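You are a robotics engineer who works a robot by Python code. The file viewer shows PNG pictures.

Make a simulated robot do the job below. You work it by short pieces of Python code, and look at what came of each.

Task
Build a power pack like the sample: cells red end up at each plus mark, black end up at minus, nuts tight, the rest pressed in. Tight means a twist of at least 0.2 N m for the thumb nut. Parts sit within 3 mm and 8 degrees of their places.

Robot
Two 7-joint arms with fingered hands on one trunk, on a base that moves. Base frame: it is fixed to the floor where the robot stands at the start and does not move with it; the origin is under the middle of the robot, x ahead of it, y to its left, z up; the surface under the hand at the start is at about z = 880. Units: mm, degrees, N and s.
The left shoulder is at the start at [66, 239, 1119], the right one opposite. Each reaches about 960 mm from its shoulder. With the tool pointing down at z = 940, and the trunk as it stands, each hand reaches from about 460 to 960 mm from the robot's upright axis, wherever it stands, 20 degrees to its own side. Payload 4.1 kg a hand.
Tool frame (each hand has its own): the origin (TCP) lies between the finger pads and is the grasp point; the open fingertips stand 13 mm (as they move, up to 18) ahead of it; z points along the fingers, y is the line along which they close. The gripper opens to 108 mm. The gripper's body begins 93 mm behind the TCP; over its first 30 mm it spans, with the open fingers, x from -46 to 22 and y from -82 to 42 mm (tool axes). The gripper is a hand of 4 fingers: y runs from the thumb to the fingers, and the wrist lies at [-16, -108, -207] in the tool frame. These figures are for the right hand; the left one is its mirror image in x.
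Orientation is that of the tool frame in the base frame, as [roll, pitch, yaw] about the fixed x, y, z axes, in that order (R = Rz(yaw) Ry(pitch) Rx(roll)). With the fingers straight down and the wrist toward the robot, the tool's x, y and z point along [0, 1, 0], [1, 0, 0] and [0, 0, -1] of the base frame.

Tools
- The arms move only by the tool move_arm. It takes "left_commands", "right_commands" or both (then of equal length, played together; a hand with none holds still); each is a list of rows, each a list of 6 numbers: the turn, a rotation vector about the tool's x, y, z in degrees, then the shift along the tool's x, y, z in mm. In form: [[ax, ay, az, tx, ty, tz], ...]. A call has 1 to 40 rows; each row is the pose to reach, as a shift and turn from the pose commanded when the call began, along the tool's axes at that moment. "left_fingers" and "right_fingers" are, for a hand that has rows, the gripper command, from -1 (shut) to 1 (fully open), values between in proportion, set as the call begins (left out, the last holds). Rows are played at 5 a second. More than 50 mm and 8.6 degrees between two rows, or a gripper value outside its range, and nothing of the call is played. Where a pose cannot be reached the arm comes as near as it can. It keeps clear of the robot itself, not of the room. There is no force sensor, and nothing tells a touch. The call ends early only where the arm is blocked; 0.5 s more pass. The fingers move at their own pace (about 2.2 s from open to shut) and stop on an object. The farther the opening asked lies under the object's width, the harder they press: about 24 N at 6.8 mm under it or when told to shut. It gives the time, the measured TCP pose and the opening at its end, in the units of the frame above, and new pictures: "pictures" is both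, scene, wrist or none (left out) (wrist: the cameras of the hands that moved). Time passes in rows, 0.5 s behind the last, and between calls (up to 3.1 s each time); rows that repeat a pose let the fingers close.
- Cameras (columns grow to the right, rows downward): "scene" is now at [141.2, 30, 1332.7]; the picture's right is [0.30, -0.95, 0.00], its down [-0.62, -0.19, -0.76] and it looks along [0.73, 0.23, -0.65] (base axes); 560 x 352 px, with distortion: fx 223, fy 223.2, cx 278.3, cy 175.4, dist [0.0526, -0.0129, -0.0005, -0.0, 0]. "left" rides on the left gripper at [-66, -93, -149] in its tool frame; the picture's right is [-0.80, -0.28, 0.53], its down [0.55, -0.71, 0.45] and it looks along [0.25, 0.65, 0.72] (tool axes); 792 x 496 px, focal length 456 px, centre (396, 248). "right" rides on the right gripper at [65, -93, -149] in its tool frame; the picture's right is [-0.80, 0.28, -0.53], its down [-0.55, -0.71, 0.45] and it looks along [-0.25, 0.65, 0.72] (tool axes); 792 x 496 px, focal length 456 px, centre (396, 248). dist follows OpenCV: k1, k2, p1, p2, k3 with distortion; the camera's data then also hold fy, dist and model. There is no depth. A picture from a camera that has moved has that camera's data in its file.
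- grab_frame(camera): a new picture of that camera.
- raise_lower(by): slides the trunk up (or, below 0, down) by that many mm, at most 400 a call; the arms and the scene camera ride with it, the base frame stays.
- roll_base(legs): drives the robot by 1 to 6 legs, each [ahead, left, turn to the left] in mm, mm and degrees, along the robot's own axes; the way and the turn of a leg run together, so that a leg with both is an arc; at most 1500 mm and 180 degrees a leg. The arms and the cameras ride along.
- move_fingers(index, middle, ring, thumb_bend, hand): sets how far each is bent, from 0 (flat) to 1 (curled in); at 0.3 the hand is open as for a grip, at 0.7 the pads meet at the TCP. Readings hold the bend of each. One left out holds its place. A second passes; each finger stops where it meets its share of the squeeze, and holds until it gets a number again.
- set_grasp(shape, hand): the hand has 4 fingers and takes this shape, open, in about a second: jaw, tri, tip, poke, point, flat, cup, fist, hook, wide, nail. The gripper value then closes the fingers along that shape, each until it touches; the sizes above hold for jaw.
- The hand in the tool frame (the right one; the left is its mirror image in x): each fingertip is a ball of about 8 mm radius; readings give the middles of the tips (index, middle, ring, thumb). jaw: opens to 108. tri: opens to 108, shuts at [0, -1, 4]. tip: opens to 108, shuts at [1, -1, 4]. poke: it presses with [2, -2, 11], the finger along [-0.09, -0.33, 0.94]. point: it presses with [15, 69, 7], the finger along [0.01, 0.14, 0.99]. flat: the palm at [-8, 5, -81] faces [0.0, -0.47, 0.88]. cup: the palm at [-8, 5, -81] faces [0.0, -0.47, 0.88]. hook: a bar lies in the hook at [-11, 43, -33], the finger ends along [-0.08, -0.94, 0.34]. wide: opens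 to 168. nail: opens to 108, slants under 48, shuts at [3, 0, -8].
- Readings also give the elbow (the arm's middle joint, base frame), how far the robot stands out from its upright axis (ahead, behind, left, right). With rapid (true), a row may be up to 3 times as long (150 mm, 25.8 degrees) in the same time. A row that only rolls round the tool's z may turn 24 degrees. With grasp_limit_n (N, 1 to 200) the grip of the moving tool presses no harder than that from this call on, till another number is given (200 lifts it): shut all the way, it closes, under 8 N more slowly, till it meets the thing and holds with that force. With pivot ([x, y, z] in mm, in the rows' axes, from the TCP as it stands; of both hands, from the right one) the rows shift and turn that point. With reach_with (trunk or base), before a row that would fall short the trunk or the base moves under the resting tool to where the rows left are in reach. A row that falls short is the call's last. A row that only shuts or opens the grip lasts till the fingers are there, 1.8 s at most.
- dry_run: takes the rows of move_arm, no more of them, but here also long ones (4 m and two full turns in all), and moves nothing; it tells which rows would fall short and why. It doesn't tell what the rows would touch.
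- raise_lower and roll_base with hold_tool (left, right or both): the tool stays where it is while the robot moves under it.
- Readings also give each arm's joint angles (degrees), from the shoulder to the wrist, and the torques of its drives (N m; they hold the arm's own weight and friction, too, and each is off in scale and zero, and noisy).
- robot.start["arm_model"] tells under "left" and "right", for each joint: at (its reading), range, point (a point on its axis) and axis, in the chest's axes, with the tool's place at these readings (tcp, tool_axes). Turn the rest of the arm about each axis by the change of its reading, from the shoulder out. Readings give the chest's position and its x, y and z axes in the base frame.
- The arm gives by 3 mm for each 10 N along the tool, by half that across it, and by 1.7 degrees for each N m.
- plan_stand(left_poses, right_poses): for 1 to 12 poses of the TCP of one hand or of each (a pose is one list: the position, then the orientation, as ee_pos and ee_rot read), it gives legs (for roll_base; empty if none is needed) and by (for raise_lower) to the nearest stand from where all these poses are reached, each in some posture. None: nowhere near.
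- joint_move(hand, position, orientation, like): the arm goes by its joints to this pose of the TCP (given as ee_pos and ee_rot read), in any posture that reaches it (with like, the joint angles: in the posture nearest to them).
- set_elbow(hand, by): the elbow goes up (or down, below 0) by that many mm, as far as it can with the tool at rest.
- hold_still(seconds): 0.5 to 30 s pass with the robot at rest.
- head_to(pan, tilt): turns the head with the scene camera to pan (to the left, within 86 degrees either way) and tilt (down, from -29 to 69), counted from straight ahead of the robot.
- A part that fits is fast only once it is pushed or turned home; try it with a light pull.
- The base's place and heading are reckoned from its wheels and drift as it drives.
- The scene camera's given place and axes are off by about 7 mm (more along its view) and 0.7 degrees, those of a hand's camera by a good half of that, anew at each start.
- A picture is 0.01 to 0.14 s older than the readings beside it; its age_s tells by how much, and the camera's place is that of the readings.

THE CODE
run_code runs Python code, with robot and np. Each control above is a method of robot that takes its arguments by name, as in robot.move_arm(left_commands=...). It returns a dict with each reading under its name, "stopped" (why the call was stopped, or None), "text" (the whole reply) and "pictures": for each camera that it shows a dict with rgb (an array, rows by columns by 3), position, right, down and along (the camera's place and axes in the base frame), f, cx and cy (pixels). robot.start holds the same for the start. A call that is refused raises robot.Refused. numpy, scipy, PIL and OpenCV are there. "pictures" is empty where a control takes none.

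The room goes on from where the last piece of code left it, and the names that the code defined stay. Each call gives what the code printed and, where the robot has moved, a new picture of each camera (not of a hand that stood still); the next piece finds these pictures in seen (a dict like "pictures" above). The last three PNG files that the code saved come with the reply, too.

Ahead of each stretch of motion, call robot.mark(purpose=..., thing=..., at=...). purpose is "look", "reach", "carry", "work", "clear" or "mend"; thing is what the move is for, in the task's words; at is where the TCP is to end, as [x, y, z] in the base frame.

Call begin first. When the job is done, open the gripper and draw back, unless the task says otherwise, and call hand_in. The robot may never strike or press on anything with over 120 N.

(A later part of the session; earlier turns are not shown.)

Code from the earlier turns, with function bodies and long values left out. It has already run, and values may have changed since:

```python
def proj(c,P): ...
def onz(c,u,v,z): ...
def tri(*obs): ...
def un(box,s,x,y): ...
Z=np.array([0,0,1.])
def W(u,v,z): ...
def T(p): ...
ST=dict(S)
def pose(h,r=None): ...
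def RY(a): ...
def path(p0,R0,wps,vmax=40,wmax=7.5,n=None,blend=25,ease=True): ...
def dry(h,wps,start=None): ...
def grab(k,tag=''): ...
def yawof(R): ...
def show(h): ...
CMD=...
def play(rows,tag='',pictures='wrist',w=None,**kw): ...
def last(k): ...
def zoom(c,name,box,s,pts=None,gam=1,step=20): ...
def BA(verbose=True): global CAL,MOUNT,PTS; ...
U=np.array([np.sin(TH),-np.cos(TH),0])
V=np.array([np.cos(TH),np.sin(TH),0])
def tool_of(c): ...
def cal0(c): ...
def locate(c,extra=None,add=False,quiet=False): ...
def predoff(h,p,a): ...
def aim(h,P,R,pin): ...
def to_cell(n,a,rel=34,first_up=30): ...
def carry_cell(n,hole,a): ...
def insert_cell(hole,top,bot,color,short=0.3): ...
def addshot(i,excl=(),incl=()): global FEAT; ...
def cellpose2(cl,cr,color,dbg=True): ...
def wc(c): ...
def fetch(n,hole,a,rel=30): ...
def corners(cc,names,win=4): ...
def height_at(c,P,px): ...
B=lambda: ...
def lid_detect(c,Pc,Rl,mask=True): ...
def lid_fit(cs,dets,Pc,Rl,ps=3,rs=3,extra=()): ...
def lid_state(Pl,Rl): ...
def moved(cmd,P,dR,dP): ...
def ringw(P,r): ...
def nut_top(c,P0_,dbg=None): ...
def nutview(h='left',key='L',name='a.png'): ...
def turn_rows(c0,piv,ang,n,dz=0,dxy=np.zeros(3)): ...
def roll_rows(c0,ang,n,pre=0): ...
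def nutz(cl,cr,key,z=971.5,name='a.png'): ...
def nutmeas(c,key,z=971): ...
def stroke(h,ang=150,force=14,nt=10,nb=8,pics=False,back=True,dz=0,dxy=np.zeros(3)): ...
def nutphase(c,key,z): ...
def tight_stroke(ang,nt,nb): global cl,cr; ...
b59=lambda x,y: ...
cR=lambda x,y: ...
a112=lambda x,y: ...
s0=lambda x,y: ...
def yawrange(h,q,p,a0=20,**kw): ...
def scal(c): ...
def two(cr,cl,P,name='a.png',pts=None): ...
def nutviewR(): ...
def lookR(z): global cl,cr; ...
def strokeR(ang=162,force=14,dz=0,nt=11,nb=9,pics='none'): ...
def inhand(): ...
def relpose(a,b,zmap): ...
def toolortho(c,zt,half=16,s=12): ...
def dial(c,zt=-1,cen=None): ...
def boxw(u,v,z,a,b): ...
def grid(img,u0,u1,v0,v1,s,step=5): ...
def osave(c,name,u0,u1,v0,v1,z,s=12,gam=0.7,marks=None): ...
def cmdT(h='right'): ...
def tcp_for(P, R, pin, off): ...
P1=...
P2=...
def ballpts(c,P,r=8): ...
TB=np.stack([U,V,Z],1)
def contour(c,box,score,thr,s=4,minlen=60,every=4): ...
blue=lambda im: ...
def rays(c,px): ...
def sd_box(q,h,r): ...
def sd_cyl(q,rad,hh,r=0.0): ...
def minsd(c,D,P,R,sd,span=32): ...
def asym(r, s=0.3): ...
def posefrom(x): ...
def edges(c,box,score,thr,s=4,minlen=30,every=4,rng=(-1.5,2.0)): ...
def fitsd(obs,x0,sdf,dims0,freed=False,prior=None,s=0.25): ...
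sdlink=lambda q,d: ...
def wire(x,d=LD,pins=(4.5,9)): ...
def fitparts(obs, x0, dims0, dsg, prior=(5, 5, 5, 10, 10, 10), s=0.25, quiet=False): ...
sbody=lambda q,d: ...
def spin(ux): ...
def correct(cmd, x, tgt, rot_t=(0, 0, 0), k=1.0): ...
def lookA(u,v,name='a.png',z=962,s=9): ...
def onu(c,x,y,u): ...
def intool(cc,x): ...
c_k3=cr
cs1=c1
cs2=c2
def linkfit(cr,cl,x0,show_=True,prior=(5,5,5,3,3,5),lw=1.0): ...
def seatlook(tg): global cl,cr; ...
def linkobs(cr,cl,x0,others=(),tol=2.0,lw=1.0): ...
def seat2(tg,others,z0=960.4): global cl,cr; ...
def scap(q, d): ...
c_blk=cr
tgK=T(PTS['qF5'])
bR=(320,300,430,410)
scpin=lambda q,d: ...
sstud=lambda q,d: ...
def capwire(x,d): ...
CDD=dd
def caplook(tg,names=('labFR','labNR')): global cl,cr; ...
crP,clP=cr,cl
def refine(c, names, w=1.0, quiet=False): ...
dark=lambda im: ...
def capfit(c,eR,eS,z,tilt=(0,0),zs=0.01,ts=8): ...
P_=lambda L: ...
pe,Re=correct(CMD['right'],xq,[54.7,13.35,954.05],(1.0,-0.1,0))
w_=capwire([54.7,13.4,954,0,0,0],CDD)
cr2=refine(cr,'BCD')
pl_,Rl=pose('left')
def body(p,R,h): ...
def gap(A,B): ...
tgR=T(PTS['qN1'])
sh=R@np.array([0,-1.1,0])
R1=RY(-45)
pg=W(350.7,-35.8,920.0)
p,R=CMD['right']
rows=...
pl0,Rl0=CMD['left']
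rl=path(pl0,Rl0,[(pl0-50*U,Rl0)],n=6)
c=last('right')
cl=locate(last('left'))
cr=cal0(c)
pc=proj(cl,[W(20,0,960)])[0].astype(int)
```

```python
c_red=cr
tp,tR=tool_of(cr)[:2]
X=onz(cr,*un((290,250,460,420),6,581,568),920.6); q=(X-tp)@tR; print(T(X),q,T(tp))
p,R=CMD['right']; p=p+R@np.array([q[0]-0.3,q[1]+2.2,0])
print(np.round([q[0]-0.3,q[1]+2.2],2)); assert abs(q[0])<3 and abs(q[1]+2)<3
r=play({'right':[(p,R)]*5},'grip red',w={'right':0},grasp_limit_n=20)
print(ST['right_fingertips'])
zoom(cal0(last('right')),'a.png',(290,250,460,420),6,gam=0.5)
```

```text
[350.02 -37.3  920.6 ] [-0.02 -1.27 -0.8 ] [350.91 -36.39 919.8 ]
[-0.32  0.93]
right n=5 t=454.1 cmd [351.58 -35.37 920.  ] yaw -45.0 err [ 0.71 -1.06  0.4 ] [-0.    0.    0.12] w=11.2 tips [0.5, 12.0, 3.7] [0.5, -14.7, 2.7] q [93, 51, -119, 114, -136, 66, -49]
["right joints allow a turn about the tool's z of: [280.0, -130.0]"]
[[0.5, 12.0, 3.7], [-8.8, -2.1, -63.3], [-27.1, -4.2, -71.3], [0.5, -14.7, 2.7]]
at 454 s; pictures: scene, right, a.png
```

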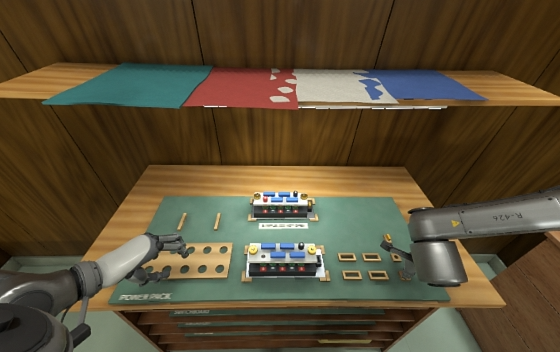

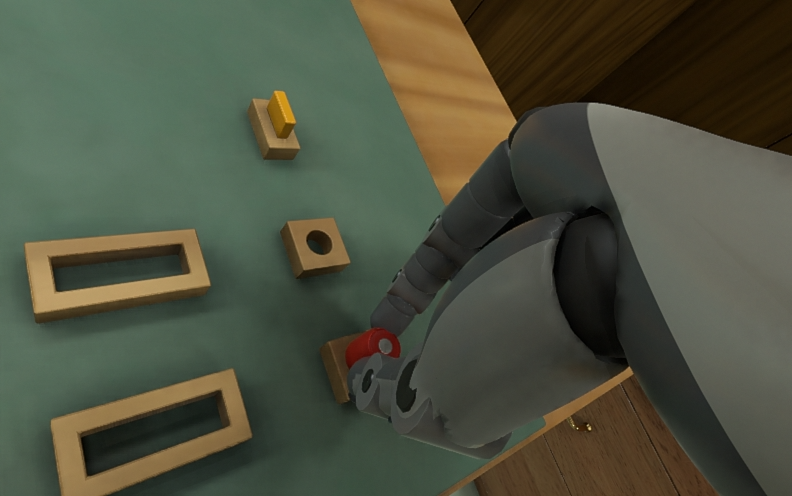

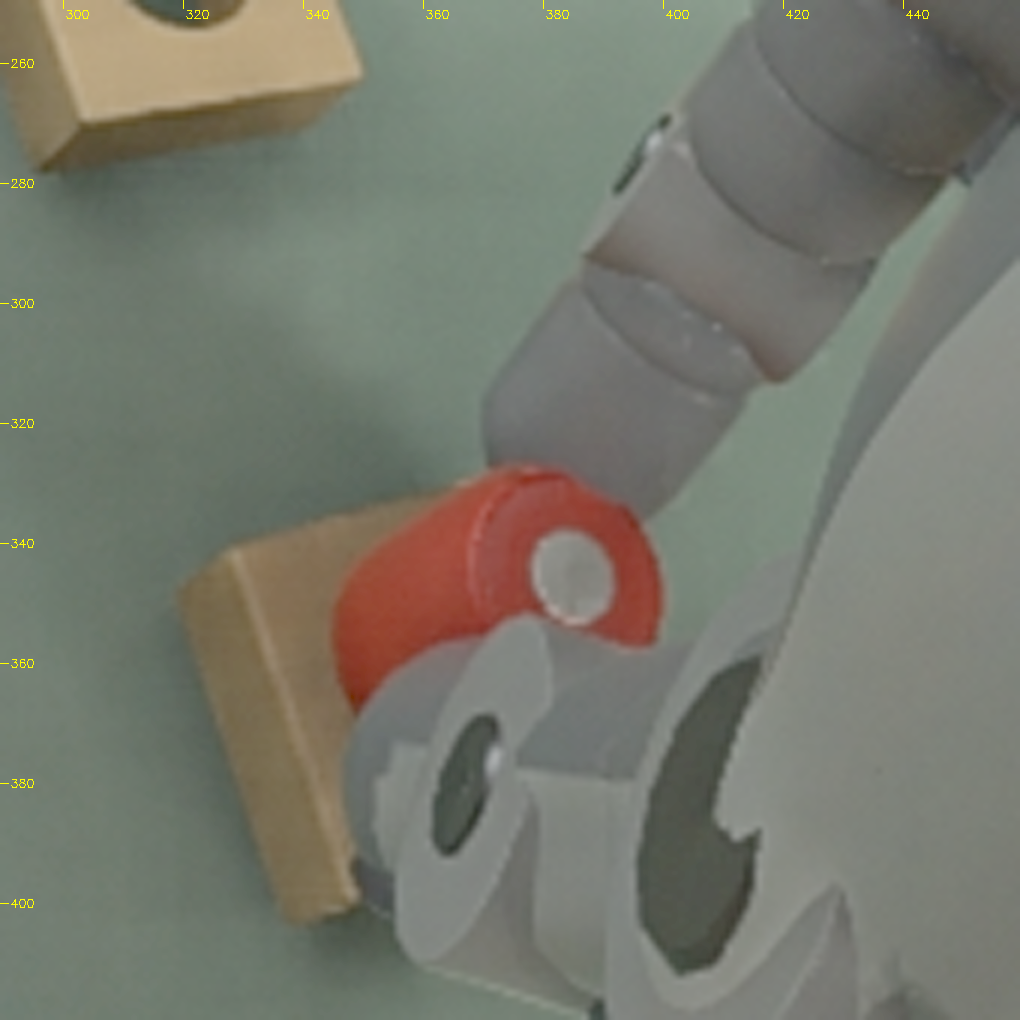

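```python
p,R=CMD['right']
ph=W(tgR[0]+0.2,tgR[1]+0.2,0)-R@np.array([0.0,-1.5,0])-0.3*U+1.5*V; ph[2]=990
robot.mark(purpose='carry',thing='red cap',at=[float(x) for x in ph-Z*19])
rows=[(p+Z*d,R) for d in (3,9,18)]
rows+=path(p+Z*18,R,[(W(325,-34,1010),R),(ph+U*8+Z*20,R),(ph,R)],vmax=44,blend=25)
r=play({'right':rows},'hover R')
try: cr=locate(last('right'))
except Exception as e: cr=cal0(last('right')); print('noloc')
cl=locate(grab('left','obs'),quiet=True)
tp,tR=tool_of(cr)[:2]
Pc=tp+tR@np.array([0.0,-1.5,16])
pc=proj(cl,[Pc])[0].astype(int); bK=(int(pc[0]-40),int(pc[1]-35),int(pc[0]+40),int(pc[1]+45)); print(bK)
zoom(cl,'a.png',bK,12,gam=0.5)
zoom(cr,'b.png',bR,9,gam=0.5)
```

```text
right n=16 t=457.8 cmd [-52.6  -10.82 990.  ] yaw -45.0 err [0.8  2.59 0.6 ] [ 0.   -0.14  0.12] w=11.2 tips [0.5, 12.0, 3.7] [0.5, -14.7, 2.7] q [105, 1, -98, 90, -106, 88, -41]
["right joints allow a turn about the tool's z of: [240.0, -150.0]"]
loc right#223 n=5/5 rms 0.09 tool [-51.07 -10.47 990.46] yaw -45.12 sd [0.12 0.26 0.42] tool-cmd [1.53 0.35 0.46] [-0.   -0.11 -0.12] ['pN1', 'sp1', 'sp3', 'sp5', 'qN1'] []
(545, 103, 625, 183)
at 458 s; pictures: scene, right, a.png, b.png
```

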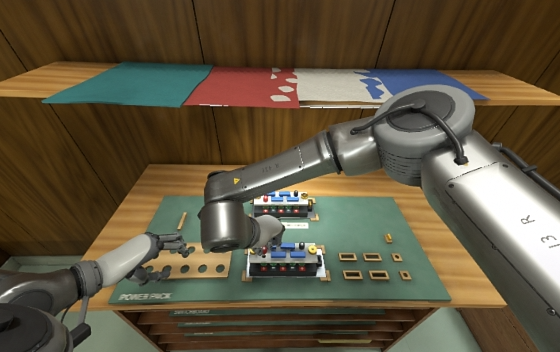

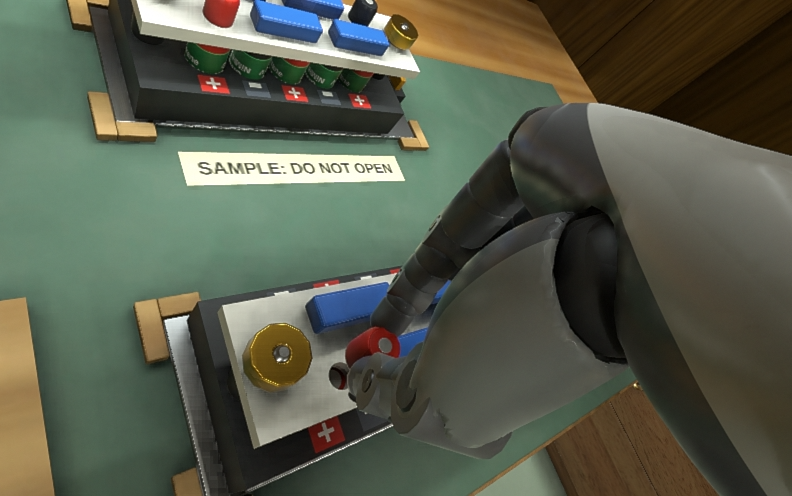

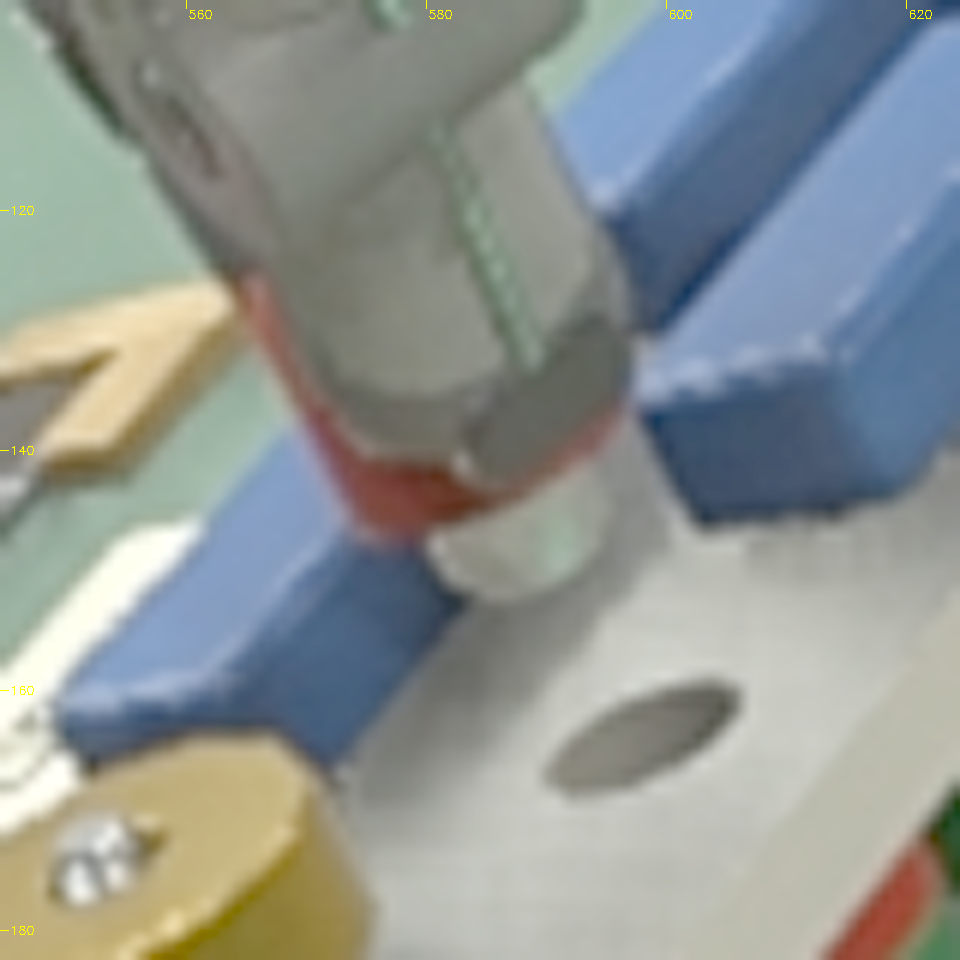

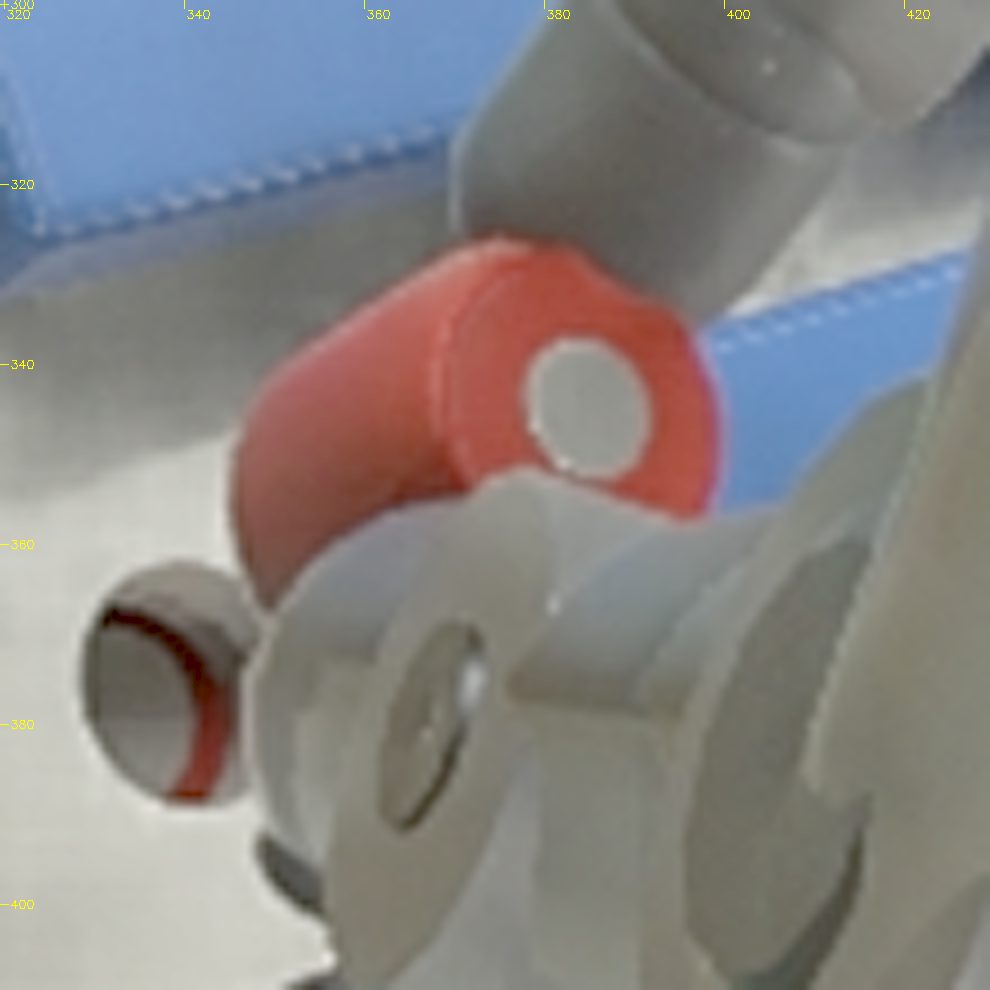

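```python
c=last('right')
cr=locate(c,extra=corners(cr,['labFR','labNR','labFL','labNL']))
cr=refine(cr,'AC')
eL=np.array([un(bK,12,*a) for a in [(236,305),(280,385),(320,460),(352,520),(375,543),(415,541),(470,523),(540,488),(595,452),(622,420)]])
eP=np.array([un(bK,12,*a) for a in [(428,545),(445,578),(475,598),(520,600),(565,582),(598,545),(608,505)]])
eR=P_([(500,236),(450,253),(380,295),(310,343),(260,388),(235,440),(229,495),(240,555),(266,603),(700,335),(718,385),(724,435),(717,490)])
eS=P_([(526,400),(534,365),(555,343),(583,337),(618,349),(641,378),(651,415),(641,458),(608,480),(570,471),(538,442)])
tp,tR=tool_of(cr)[:2]
x0=np.r_[T(tp+tR@np.array([0,-1.5,18])),0,0,0]
x,dd,r=fitparts([(cl,eL,scap,2),(cl,eP,scpin,1.5),(cr,eR,scap,2),(cr,eS,sstud,2)],x0,CDD,[0.2,0.2,0.3,0.3,0.3,0.5,0.5,0.2],prior=(5,5,5,8,8,0.1))
print(intool(cr,x))
P,R=posefrom(x); print('pin tip',T(P-R[:,2]*8.0),'top',T(P+R[:,2]*17.5), tgR)
zoom(cl,'a.png',bK,12,proj(cl,capwire(x,dd)),gam=0.5)
zoom(cr,'b.png',bR,9,proj(cr,capwire(x,dd)),gam=0.5)
```

```text
labFR [394.17 155.58] [-0.18 -0.07]
labNR [405.05 180.1 ] [-0.25  0.2 ]
labFL [177.82 151.01] [-0.59  0.26]
labNL [187.   185.41] [-0.22 -0.05]
loc right#223 n=9/9 rms 0.15 tool [-51.06 -10.46 990.42] yaw -45.14 sd [0.11 0.21 0.34] tool-cmd [1.54 0.36 0.42] [ 0.01 -0.15 -0.14] ['pN1', 'sp1', 'sp3', 'sp5', 'qN1', 'labFR', 'labNR', 'labFL', 'labNL'] []
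shift [-0.21  0.09  0.02] tool [-51.28 -10.37 990.43]
fit [-52.43 -11.12 972.57  -0.15   0.98   0.  ] dims [ 8.75  8.29 17.58  2.23  4.73  7.58  2.95  3.02] sd [0.22 0.18 0.16 0.69 1.08 0.1  0.12 0.12 0.23 0.22 0.13 0.26 0.45 0.08] inl 38 / 41
[ 0.31 -1.38 17.86]
pin tip [-52.56 -11.14 964.57] top [-52.13 -11.07 990.07] [-53.56 -13.58 953.9 ]
at 458 s; pictures: a.png, b.png
```

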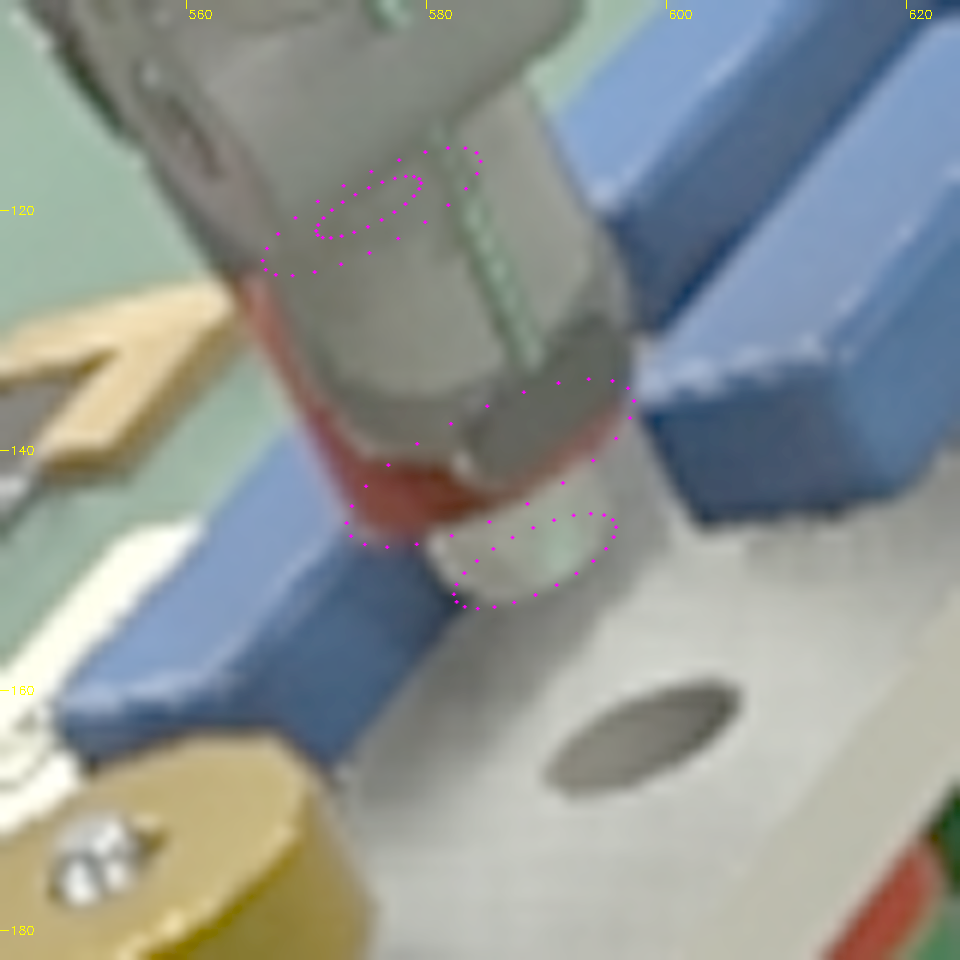

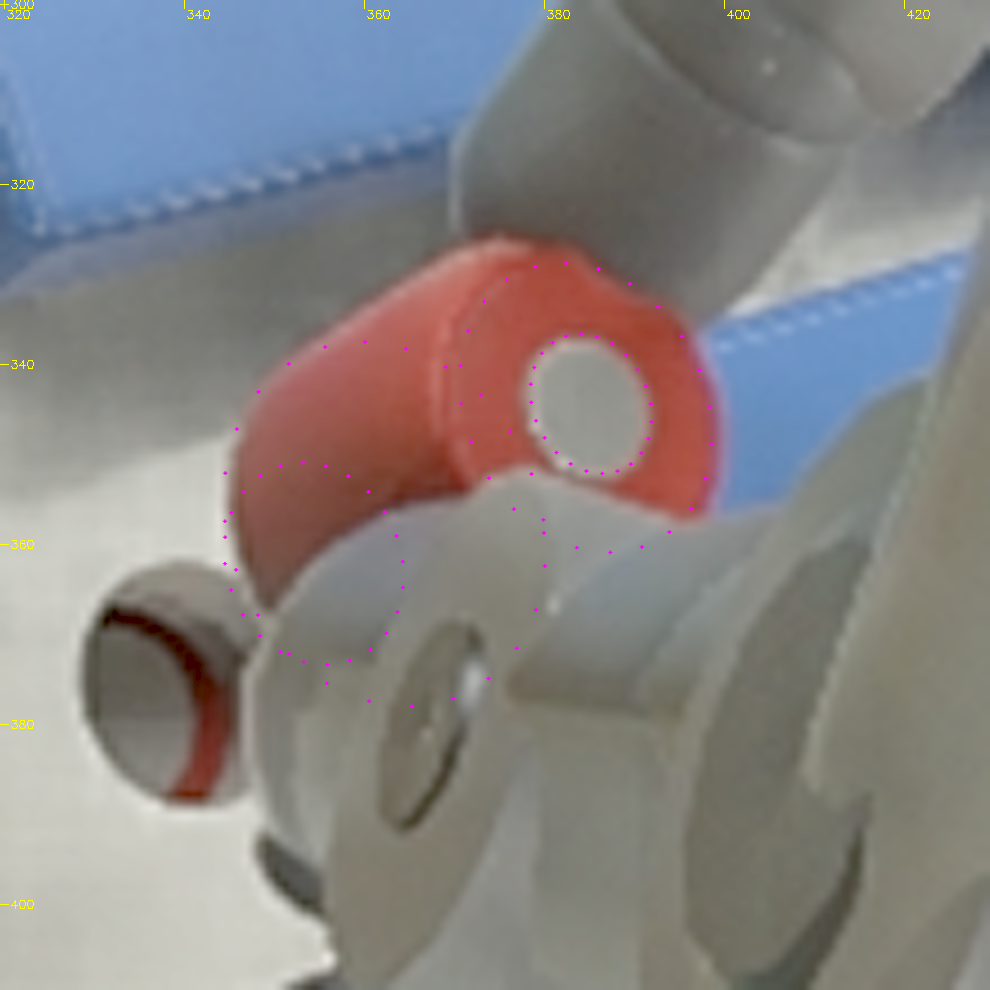

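```python
pe,Re=correct(CMD['right'],x,[tgR[0]+0.2,tgR[1]+0.5,954.1],(0,0.4,0))
print(T(pe),yawof(Re))
r=play({'right':[(pe+Z*d,Re) for d in (14,10.5,7.5,4.5,2,0)]},'R in',pictures='none')
robot.mark(purpose='work',thing='red cap',at=[float(a) for a in pe])
assert np.abs(np.array(ST['right_ee_pos'])-pe).max()<4.5
r=play({'right':[(pe-Z*d,Re) for d in (2.5,5,7,7)]},'R press')
def caplook2(tg):
    global cr
    caplook(tg,('labFR','labNR','labFL','labNL')); cr=refine(cr,'AC')
    w_=capwire([tg[0]+0.2,tg[1]+0.25,954,0,0,0],CDD); zoom(cr,'b.png',bR,9,proj(cr,np.vstack([w_[:24],w_[72:]])),gam=0.5)
caplook2(tgR)
```

```text
[-53.71 -12.83 971.53] -44.9991907682172
right n=6 t=459.5 cmd [-53.71 -12.83 971.53] yaw -45.0 err [1.13 1.91 0.77] [ 0.06  0.23 -0.08] w=11.6 tips [2.3, 12.3, 4.2] [0.0, -14.4, 3.2] q [104, -1, -100, 89, -108, 88, -40]
["right joints allow a turn about the tool's z of: [240.0, -170.0]"]
right n=4 t=460.8 cmd [-53.71 -12.83 964.53] yaw -45.0 err [1.07 2.35 6.67] [0.2  0.09 0.02] w=11.8 tips [2.3, 12.3, 4.2] [0.0, -14.4, 3.2] q [104, -1, -100, 88, -108, 88, -40]
["right joints allow a turn about the tool's z of: [240.0, -180.0]"]
labFR [405.63 140.01] [-0.03  0.36]
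labNR [417.19 164.98] [-0.35 -0.37]
labFL [184.04 127.49] [-0.55  0.35]
labNL [193.91 162.89] [-0.03 -0.1 ]
loc right#225 n=7/7 rms 0.22 tool [-51.82 -12.88 970.1 ] yaw -45.12 sd [0.38 0.32 0.57] tool-cmd [ 1.89 -0.06  5.57] [ 0.16  0.08 -0.12] ['sp1', 'sp3', 'sp5', 'labFR', 'labNR', 'labFL', 'labNL'] []
[14.44, 5.35, 6.78, 1.27, 1.07, -1.02, -0.02]
shift [-0.56 -0.05 -0.04] tool [-52.38 -12.93 970.07]
at 461 s; pictures: scene, right, a.png, b.png
```

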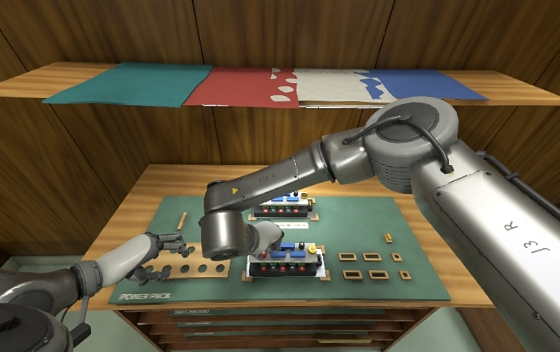

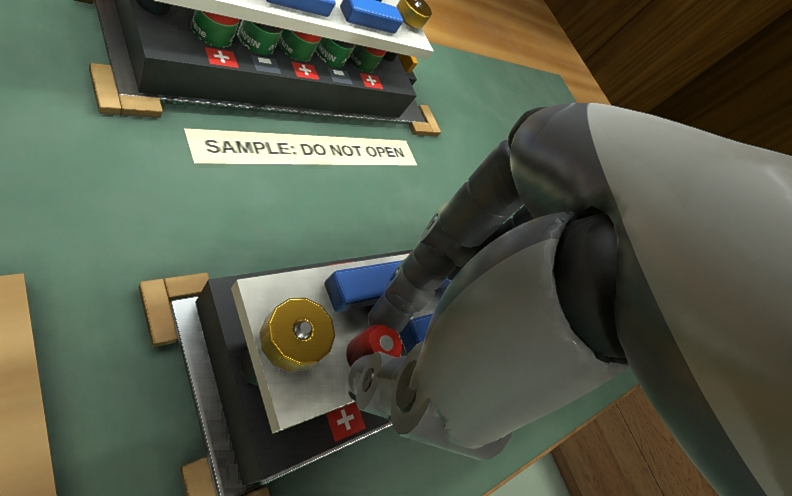

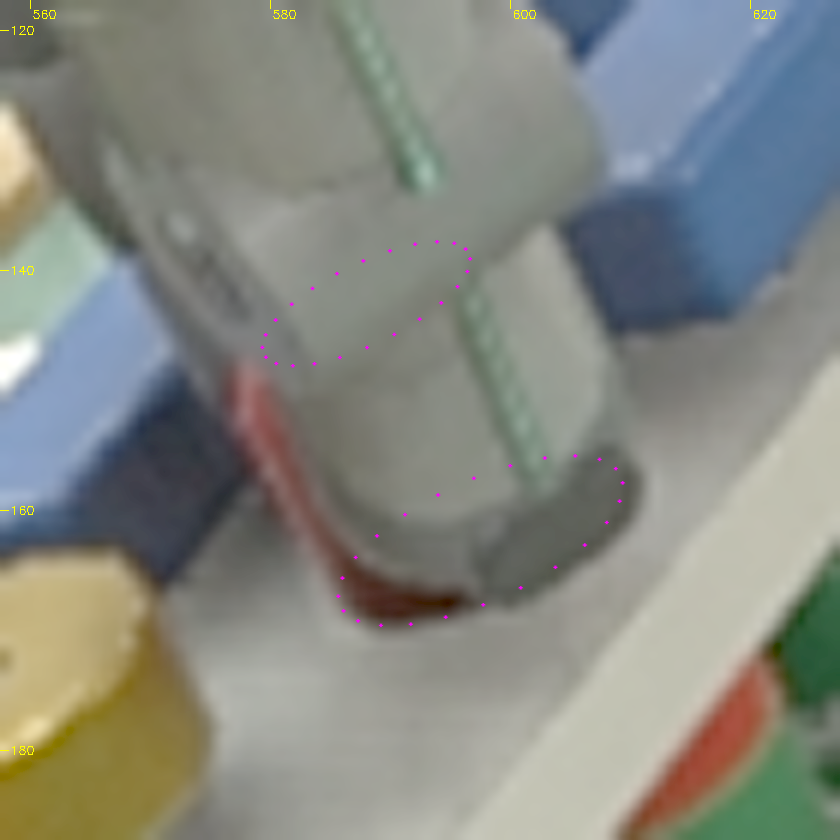

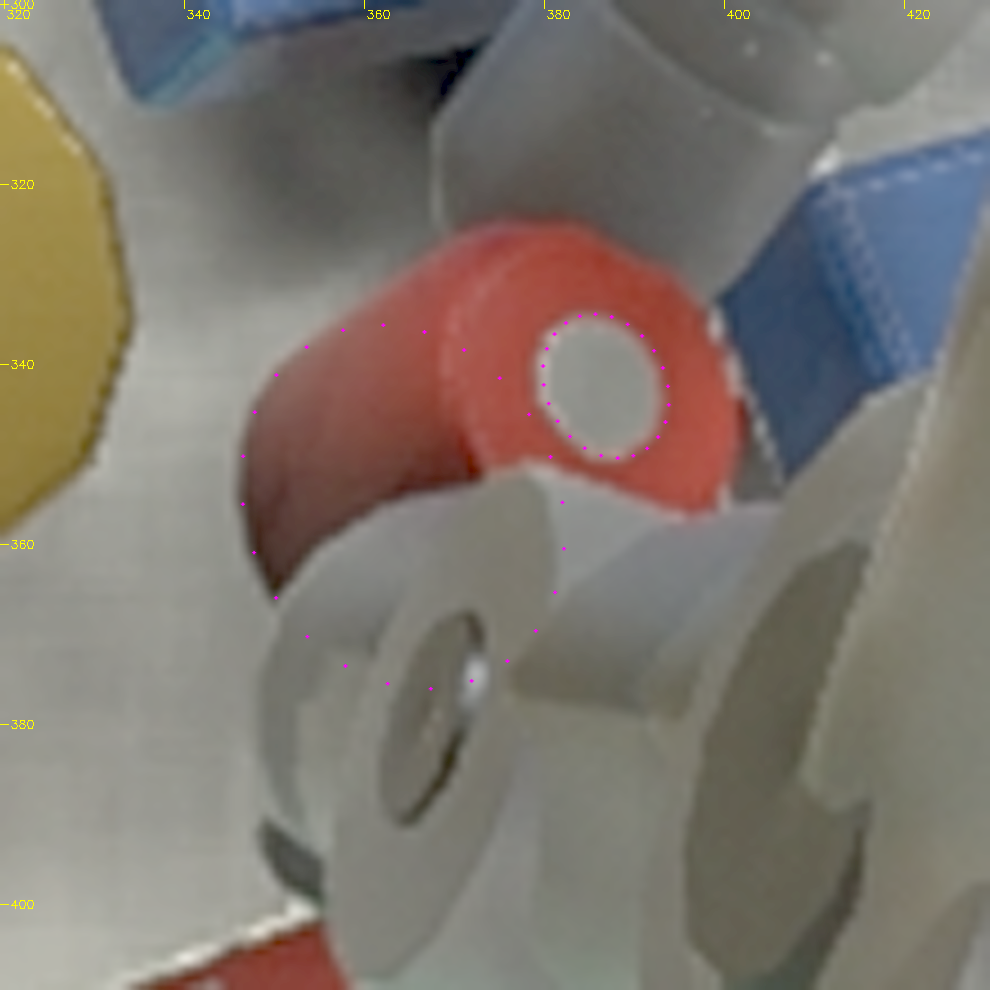

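```python
r=play({'right':[(pe+Z*d,Re) for d in (-3,0.0,0.9)]},'R pull')
caplook2(tgR)
```

```text
right n=3 t=461.9 cmd [-53.71 -12.83 972.43] yaw -45.0 err [ 1.04  1.63 -1.23] [-0.01  0.16 -0.08] w=11.4 tips [2.3, 12.3, 4.2] [0.0, -14.4, 3.2] q [104, -1, -100, 89, -108, 88, -40]
["right joints allow a turn about the tool's z of: [240.0, -170.0]"]
labFR [405.24 140.34] [-0.18  0.21]
labNR [416.71 165.37] [-0.35  0.05]
labFL [183.85 127.97] [-0.34  0.28]
labNL [193.66 163.42] [ 0.09 -0.45]
loc right#227 n=7/7 rms 0.18 tool [-51.92 -12.84 971.36] yaw -45.09 sd [0.38 0.32 0.54] tool-cmd [ 1.79 -0.01 -1.07] [-0.06  0.04 -0.09] ['sp1', 'sp3', 'sp5', 'labFR', 'labNR', 'labFL', 'labNL'] []
[19.22, 7.86, 9.85, -0.39, 0.54, 0.15, 0.16]
shift [-0.4  -0.11 -0.02] tool [-52.32 -12.96 971.33]
at 462 s; pictures: scene, a.png, b.png
```

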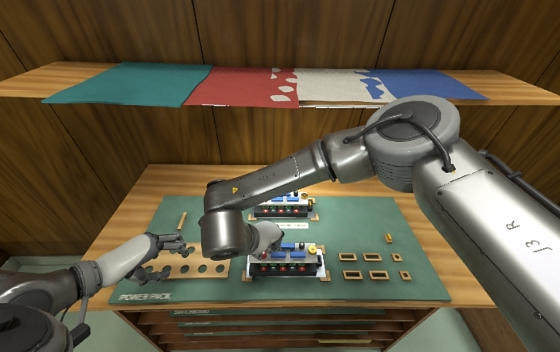

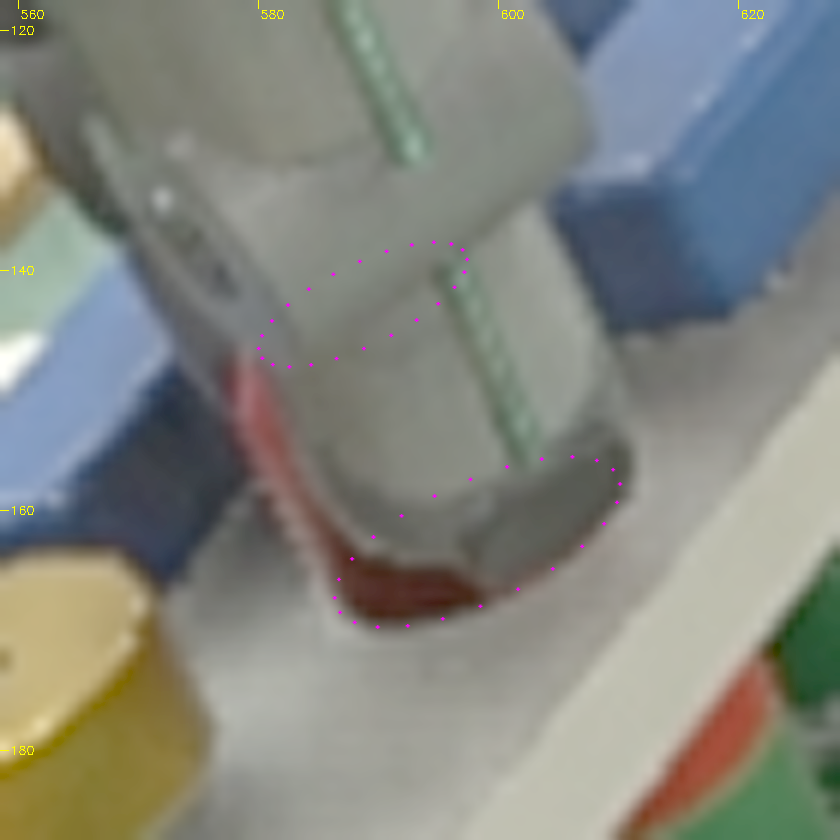

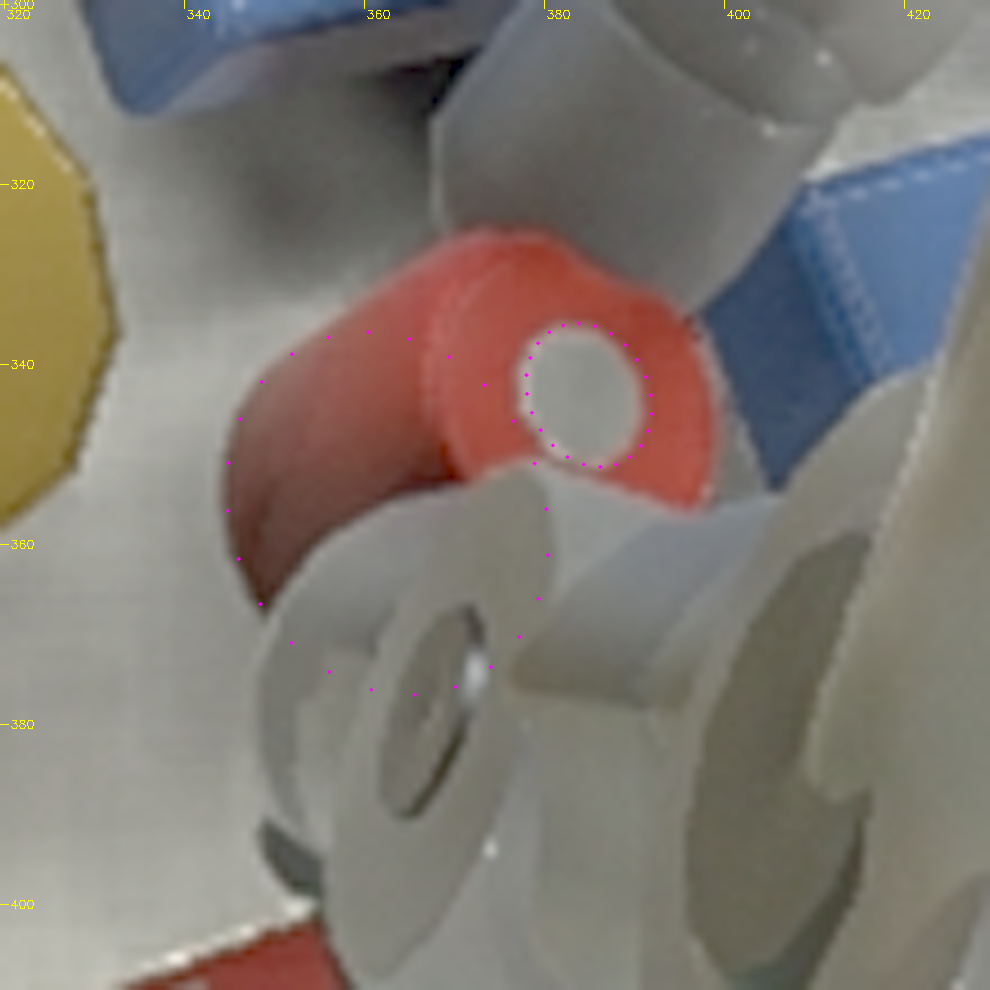

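```python
b=(0,0,360,310)
ck3=locate(c_k3,extra={'labFR':np.array(un(b,3,1011,83)),'labNR':np.array(un(b,3,963,127)),'hFR':np.array(un(b,3,802,182)),'hNR':np.array(un(b,3,408,504))})
zoom(ck3,'a.png',(180,100,280,205),9,gam=0.45)
# sample fuse in recent pictures
for s_ in (crP,):
    print(proj(s_,[W(108.5,210,925)]))
zoom(crP,'b.png',(280,30,360,120),11,gam=0.45)
zoom(cs1,'c.png',(300,5,390,95),10,gam=0.45)
```

```text
loc right#177 n=5/5 rms 0.22 tool [200.1  -38.82 916.01] yaw 2.57 sd [0.17 0.23 0.45] tool-cmd [ 0.7  -0.12 -0.39] [-0.05  0.15  0.17] ['pN5', 'labFR', 'labNR', 'hFR', 'hNR'] []
[[307.5   56.18]]
at 462 s; pictures: a.png, b.png, c.png
```

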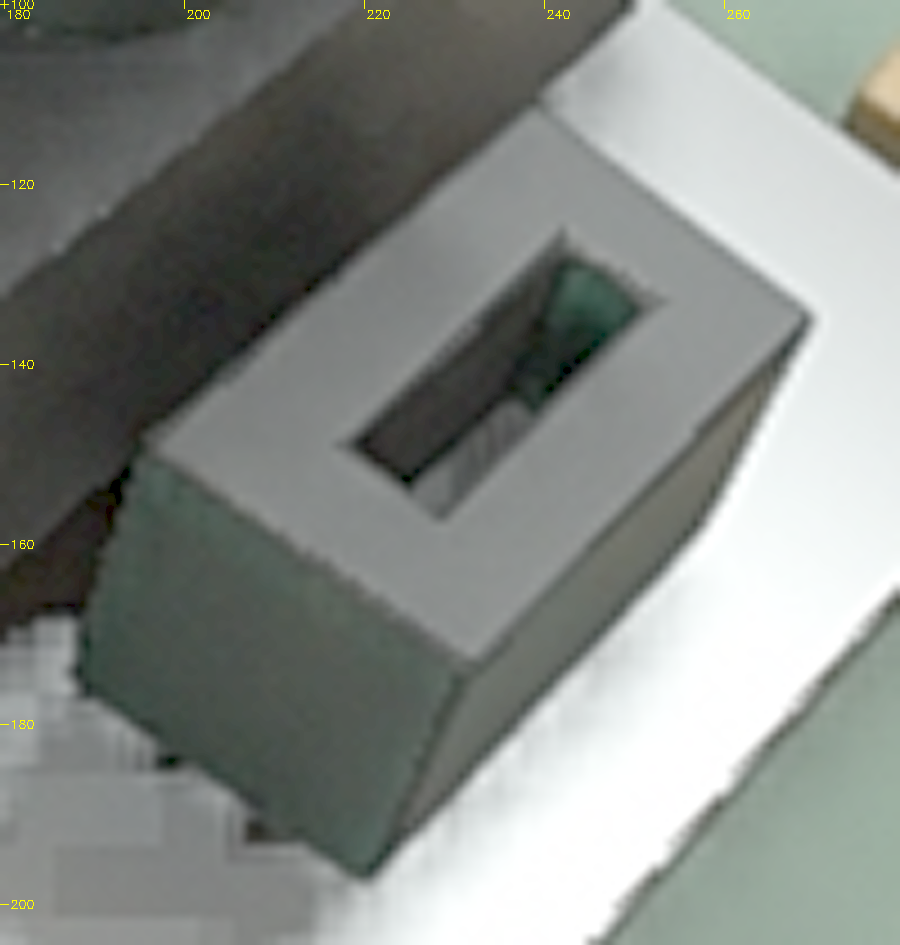

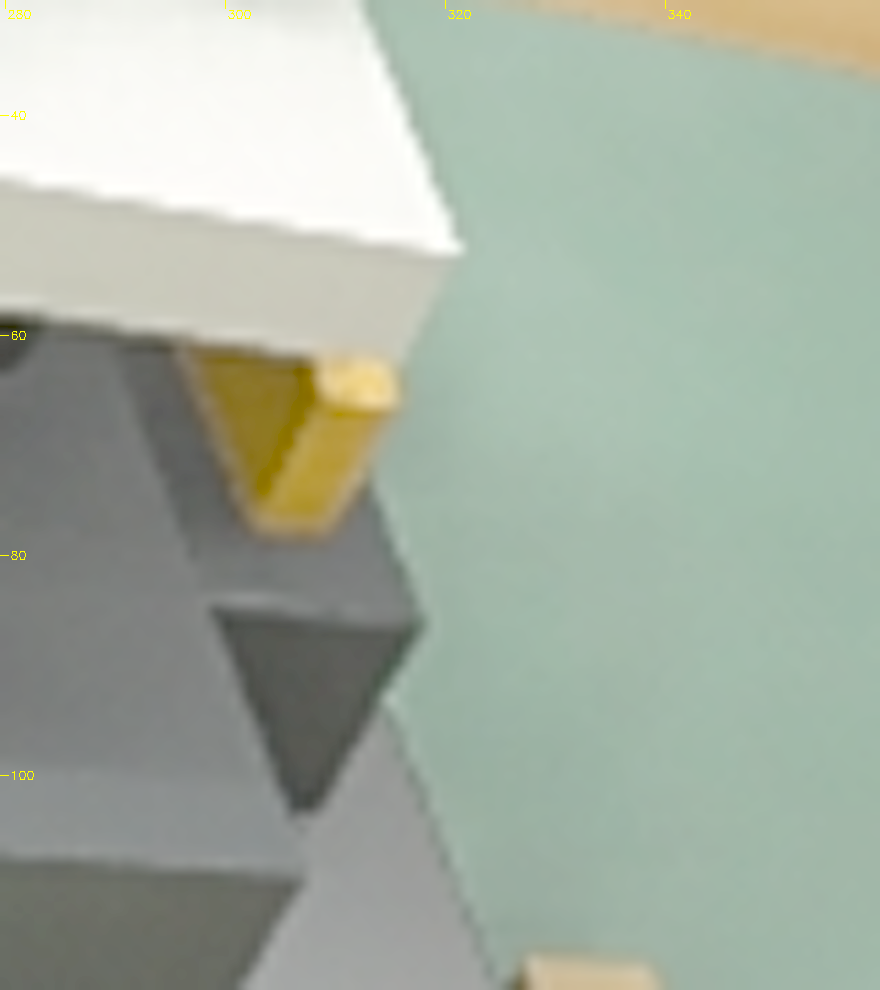

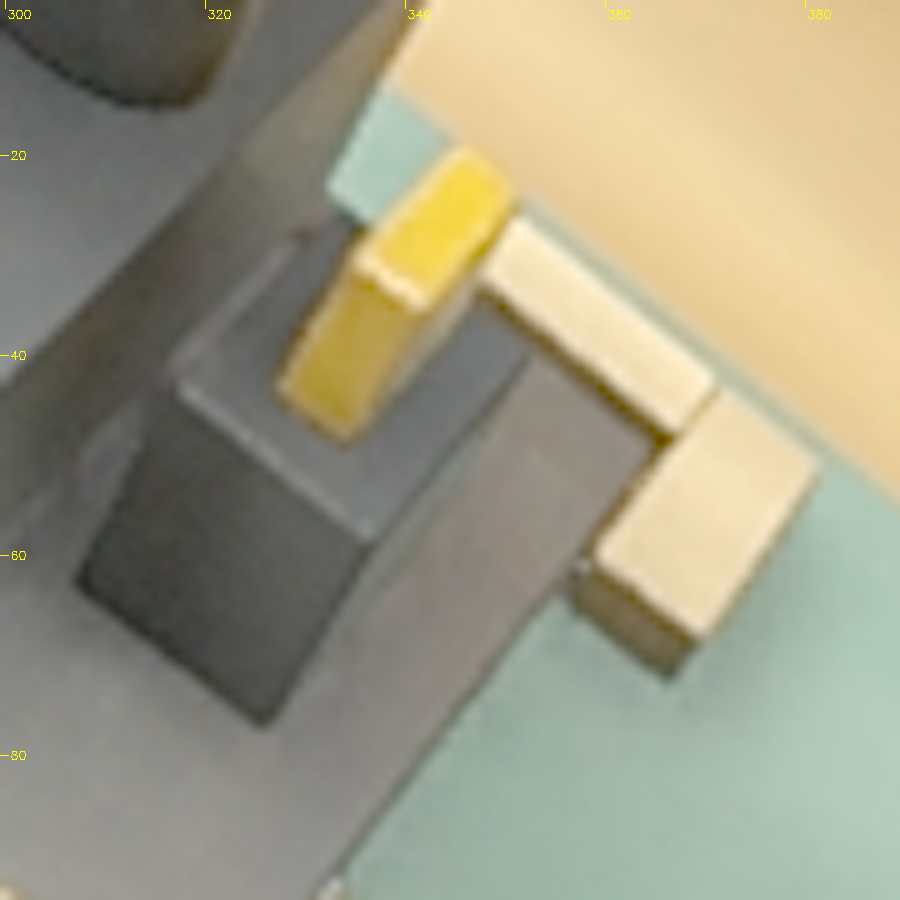

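```python
b1=(50,220,190,360); b2=(60,180,200,320); b3=(180,100,280,205)
P3={'sFL':(540,101),'sFR':(814,319),'sNR':(470,670),'sNL':(143,441),'sNRb':(367,882),'sNLb':(76,681),'slotFL':(563,229),'slotFR':(668,302),'slotNR':(441,521),'slotNL':(335,443)}
SK={}
for k in P1:
    X,e=tri((cs1,*un(b1,7,*P1[k])),(cs2,*un(b2,7,*P2[k])),(ck3,*un(b3,9,*P3[k])))
    SK[k]=X; print(k,np.round(T(X),2),np.round(e,2))
print('slot centre',T(np.mean([SK[k] for k in SK if k.startswith('slot')],0)),'socket',T(np.mean([SK[k] for k in ('sFL','sFR','sNR','sNL')],0)))
# sample fuse
ba=(280,30,360,120); bb=(300,5,390,95)
for k,(a,b) in {'topNR':((398,402),(424,310)),'topNL':((320,398),(356,264)),'botNR':((327,535),(346,440)),'botNL':((254,530),(278,392)),'sockNR':((425,624),(371,542))}.items():
    X,e=tri((crP,*un(ba,11,*a)),(cs1,*un(bb,10,*b))); print(k,np.round(T(X),1),np.round(e,2))
yellow=lambda im:(im[...,0]+im[...,1]-2*im[...,2])/(im.sum(2)/3+40)
sfb=lambda q,d: sd_box(q,d[:3]/2,d[3])
e1=edges(c_blk,(292,178,336,240),yellow,0.95); e2=edges(c_red,(264,82,304,140),yellow,0.95)
zoom(c_blk,'a.png',(265,170,355,265),10,e1,gam=0.5); zoom(c_red,'b.png',(240,75,320,165),10,e2,gam=0.5)
for c_,e_ in ((c_blk,e1),(c_red,e2)):
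    fitparts([(c_,e_,sfb,1)],[350.3,83,908.7,0,0,0],[6,19,12,0.6],[1,1,1,0.3],prior=(3,3,0.5,0.5,0.5,2))
```

```text
sFL [101.08  14.5  914.97] [0.11 0.3  0.31]
sFR [116.16  14.54 914.23] [0.17 0.42 0.42]
sNR [116.02 -14.14 913.93] [0.08 0.43 0.41]
sNL [100.69 -14.4  914.11] [0.15 0.21 0.14]
sNRb [116.01 -14.43 897.22] [0.23 0.31 0.39]
sNLb [100.77 -14.13 896.76] [0.29 0.36 0.61]
slotFL [105.75   9.28 914.51] [0.11 0.31 0.31]
slotFR [111.09   9.39 914.63] [0.2  0.31 0.46]
slotNR [111.07  -8.83 914.43] [0.11 0.33 0.34]
slotNL [106.03  -9.2  915.  ] [0.12 0.31 0.25]
slot centre [108.49   0.16 914.64] socket [108.49   0.13 914.31]
topNR [111.3 201.6 925.9] [0.09 0.09]
topNL [106.3 201.5 925.4] [0.11 0.11]
botNR [111.1 201.3 915.1] [0.07 0.07]
botNL [106.1 200.9 915.1] [0.01 0.01]
sockNR [116.2 195.8 914.1] [0.15 0.15]
fit [350.07  83.38 908.7   -0.09  -0.04   0.46] dims [ 5.29 18.49 12.43  0.61] sd [0.32 0.28 0.49 0.47 0.48 0.59 0.25 0.23 0.31 0.28] inl 114 / 122
fit [349.78  82.89 908.68  -0.05  -0.01   0.5 ] dims [ 5.41 18.35 12.4   0.66] sd [0.33 0.45 0.49 0.48 0.47 0.67 0.23 0.28 0.29 0.28] inl 110 / 110
at 462 s; pictures: a.png, b.png
```

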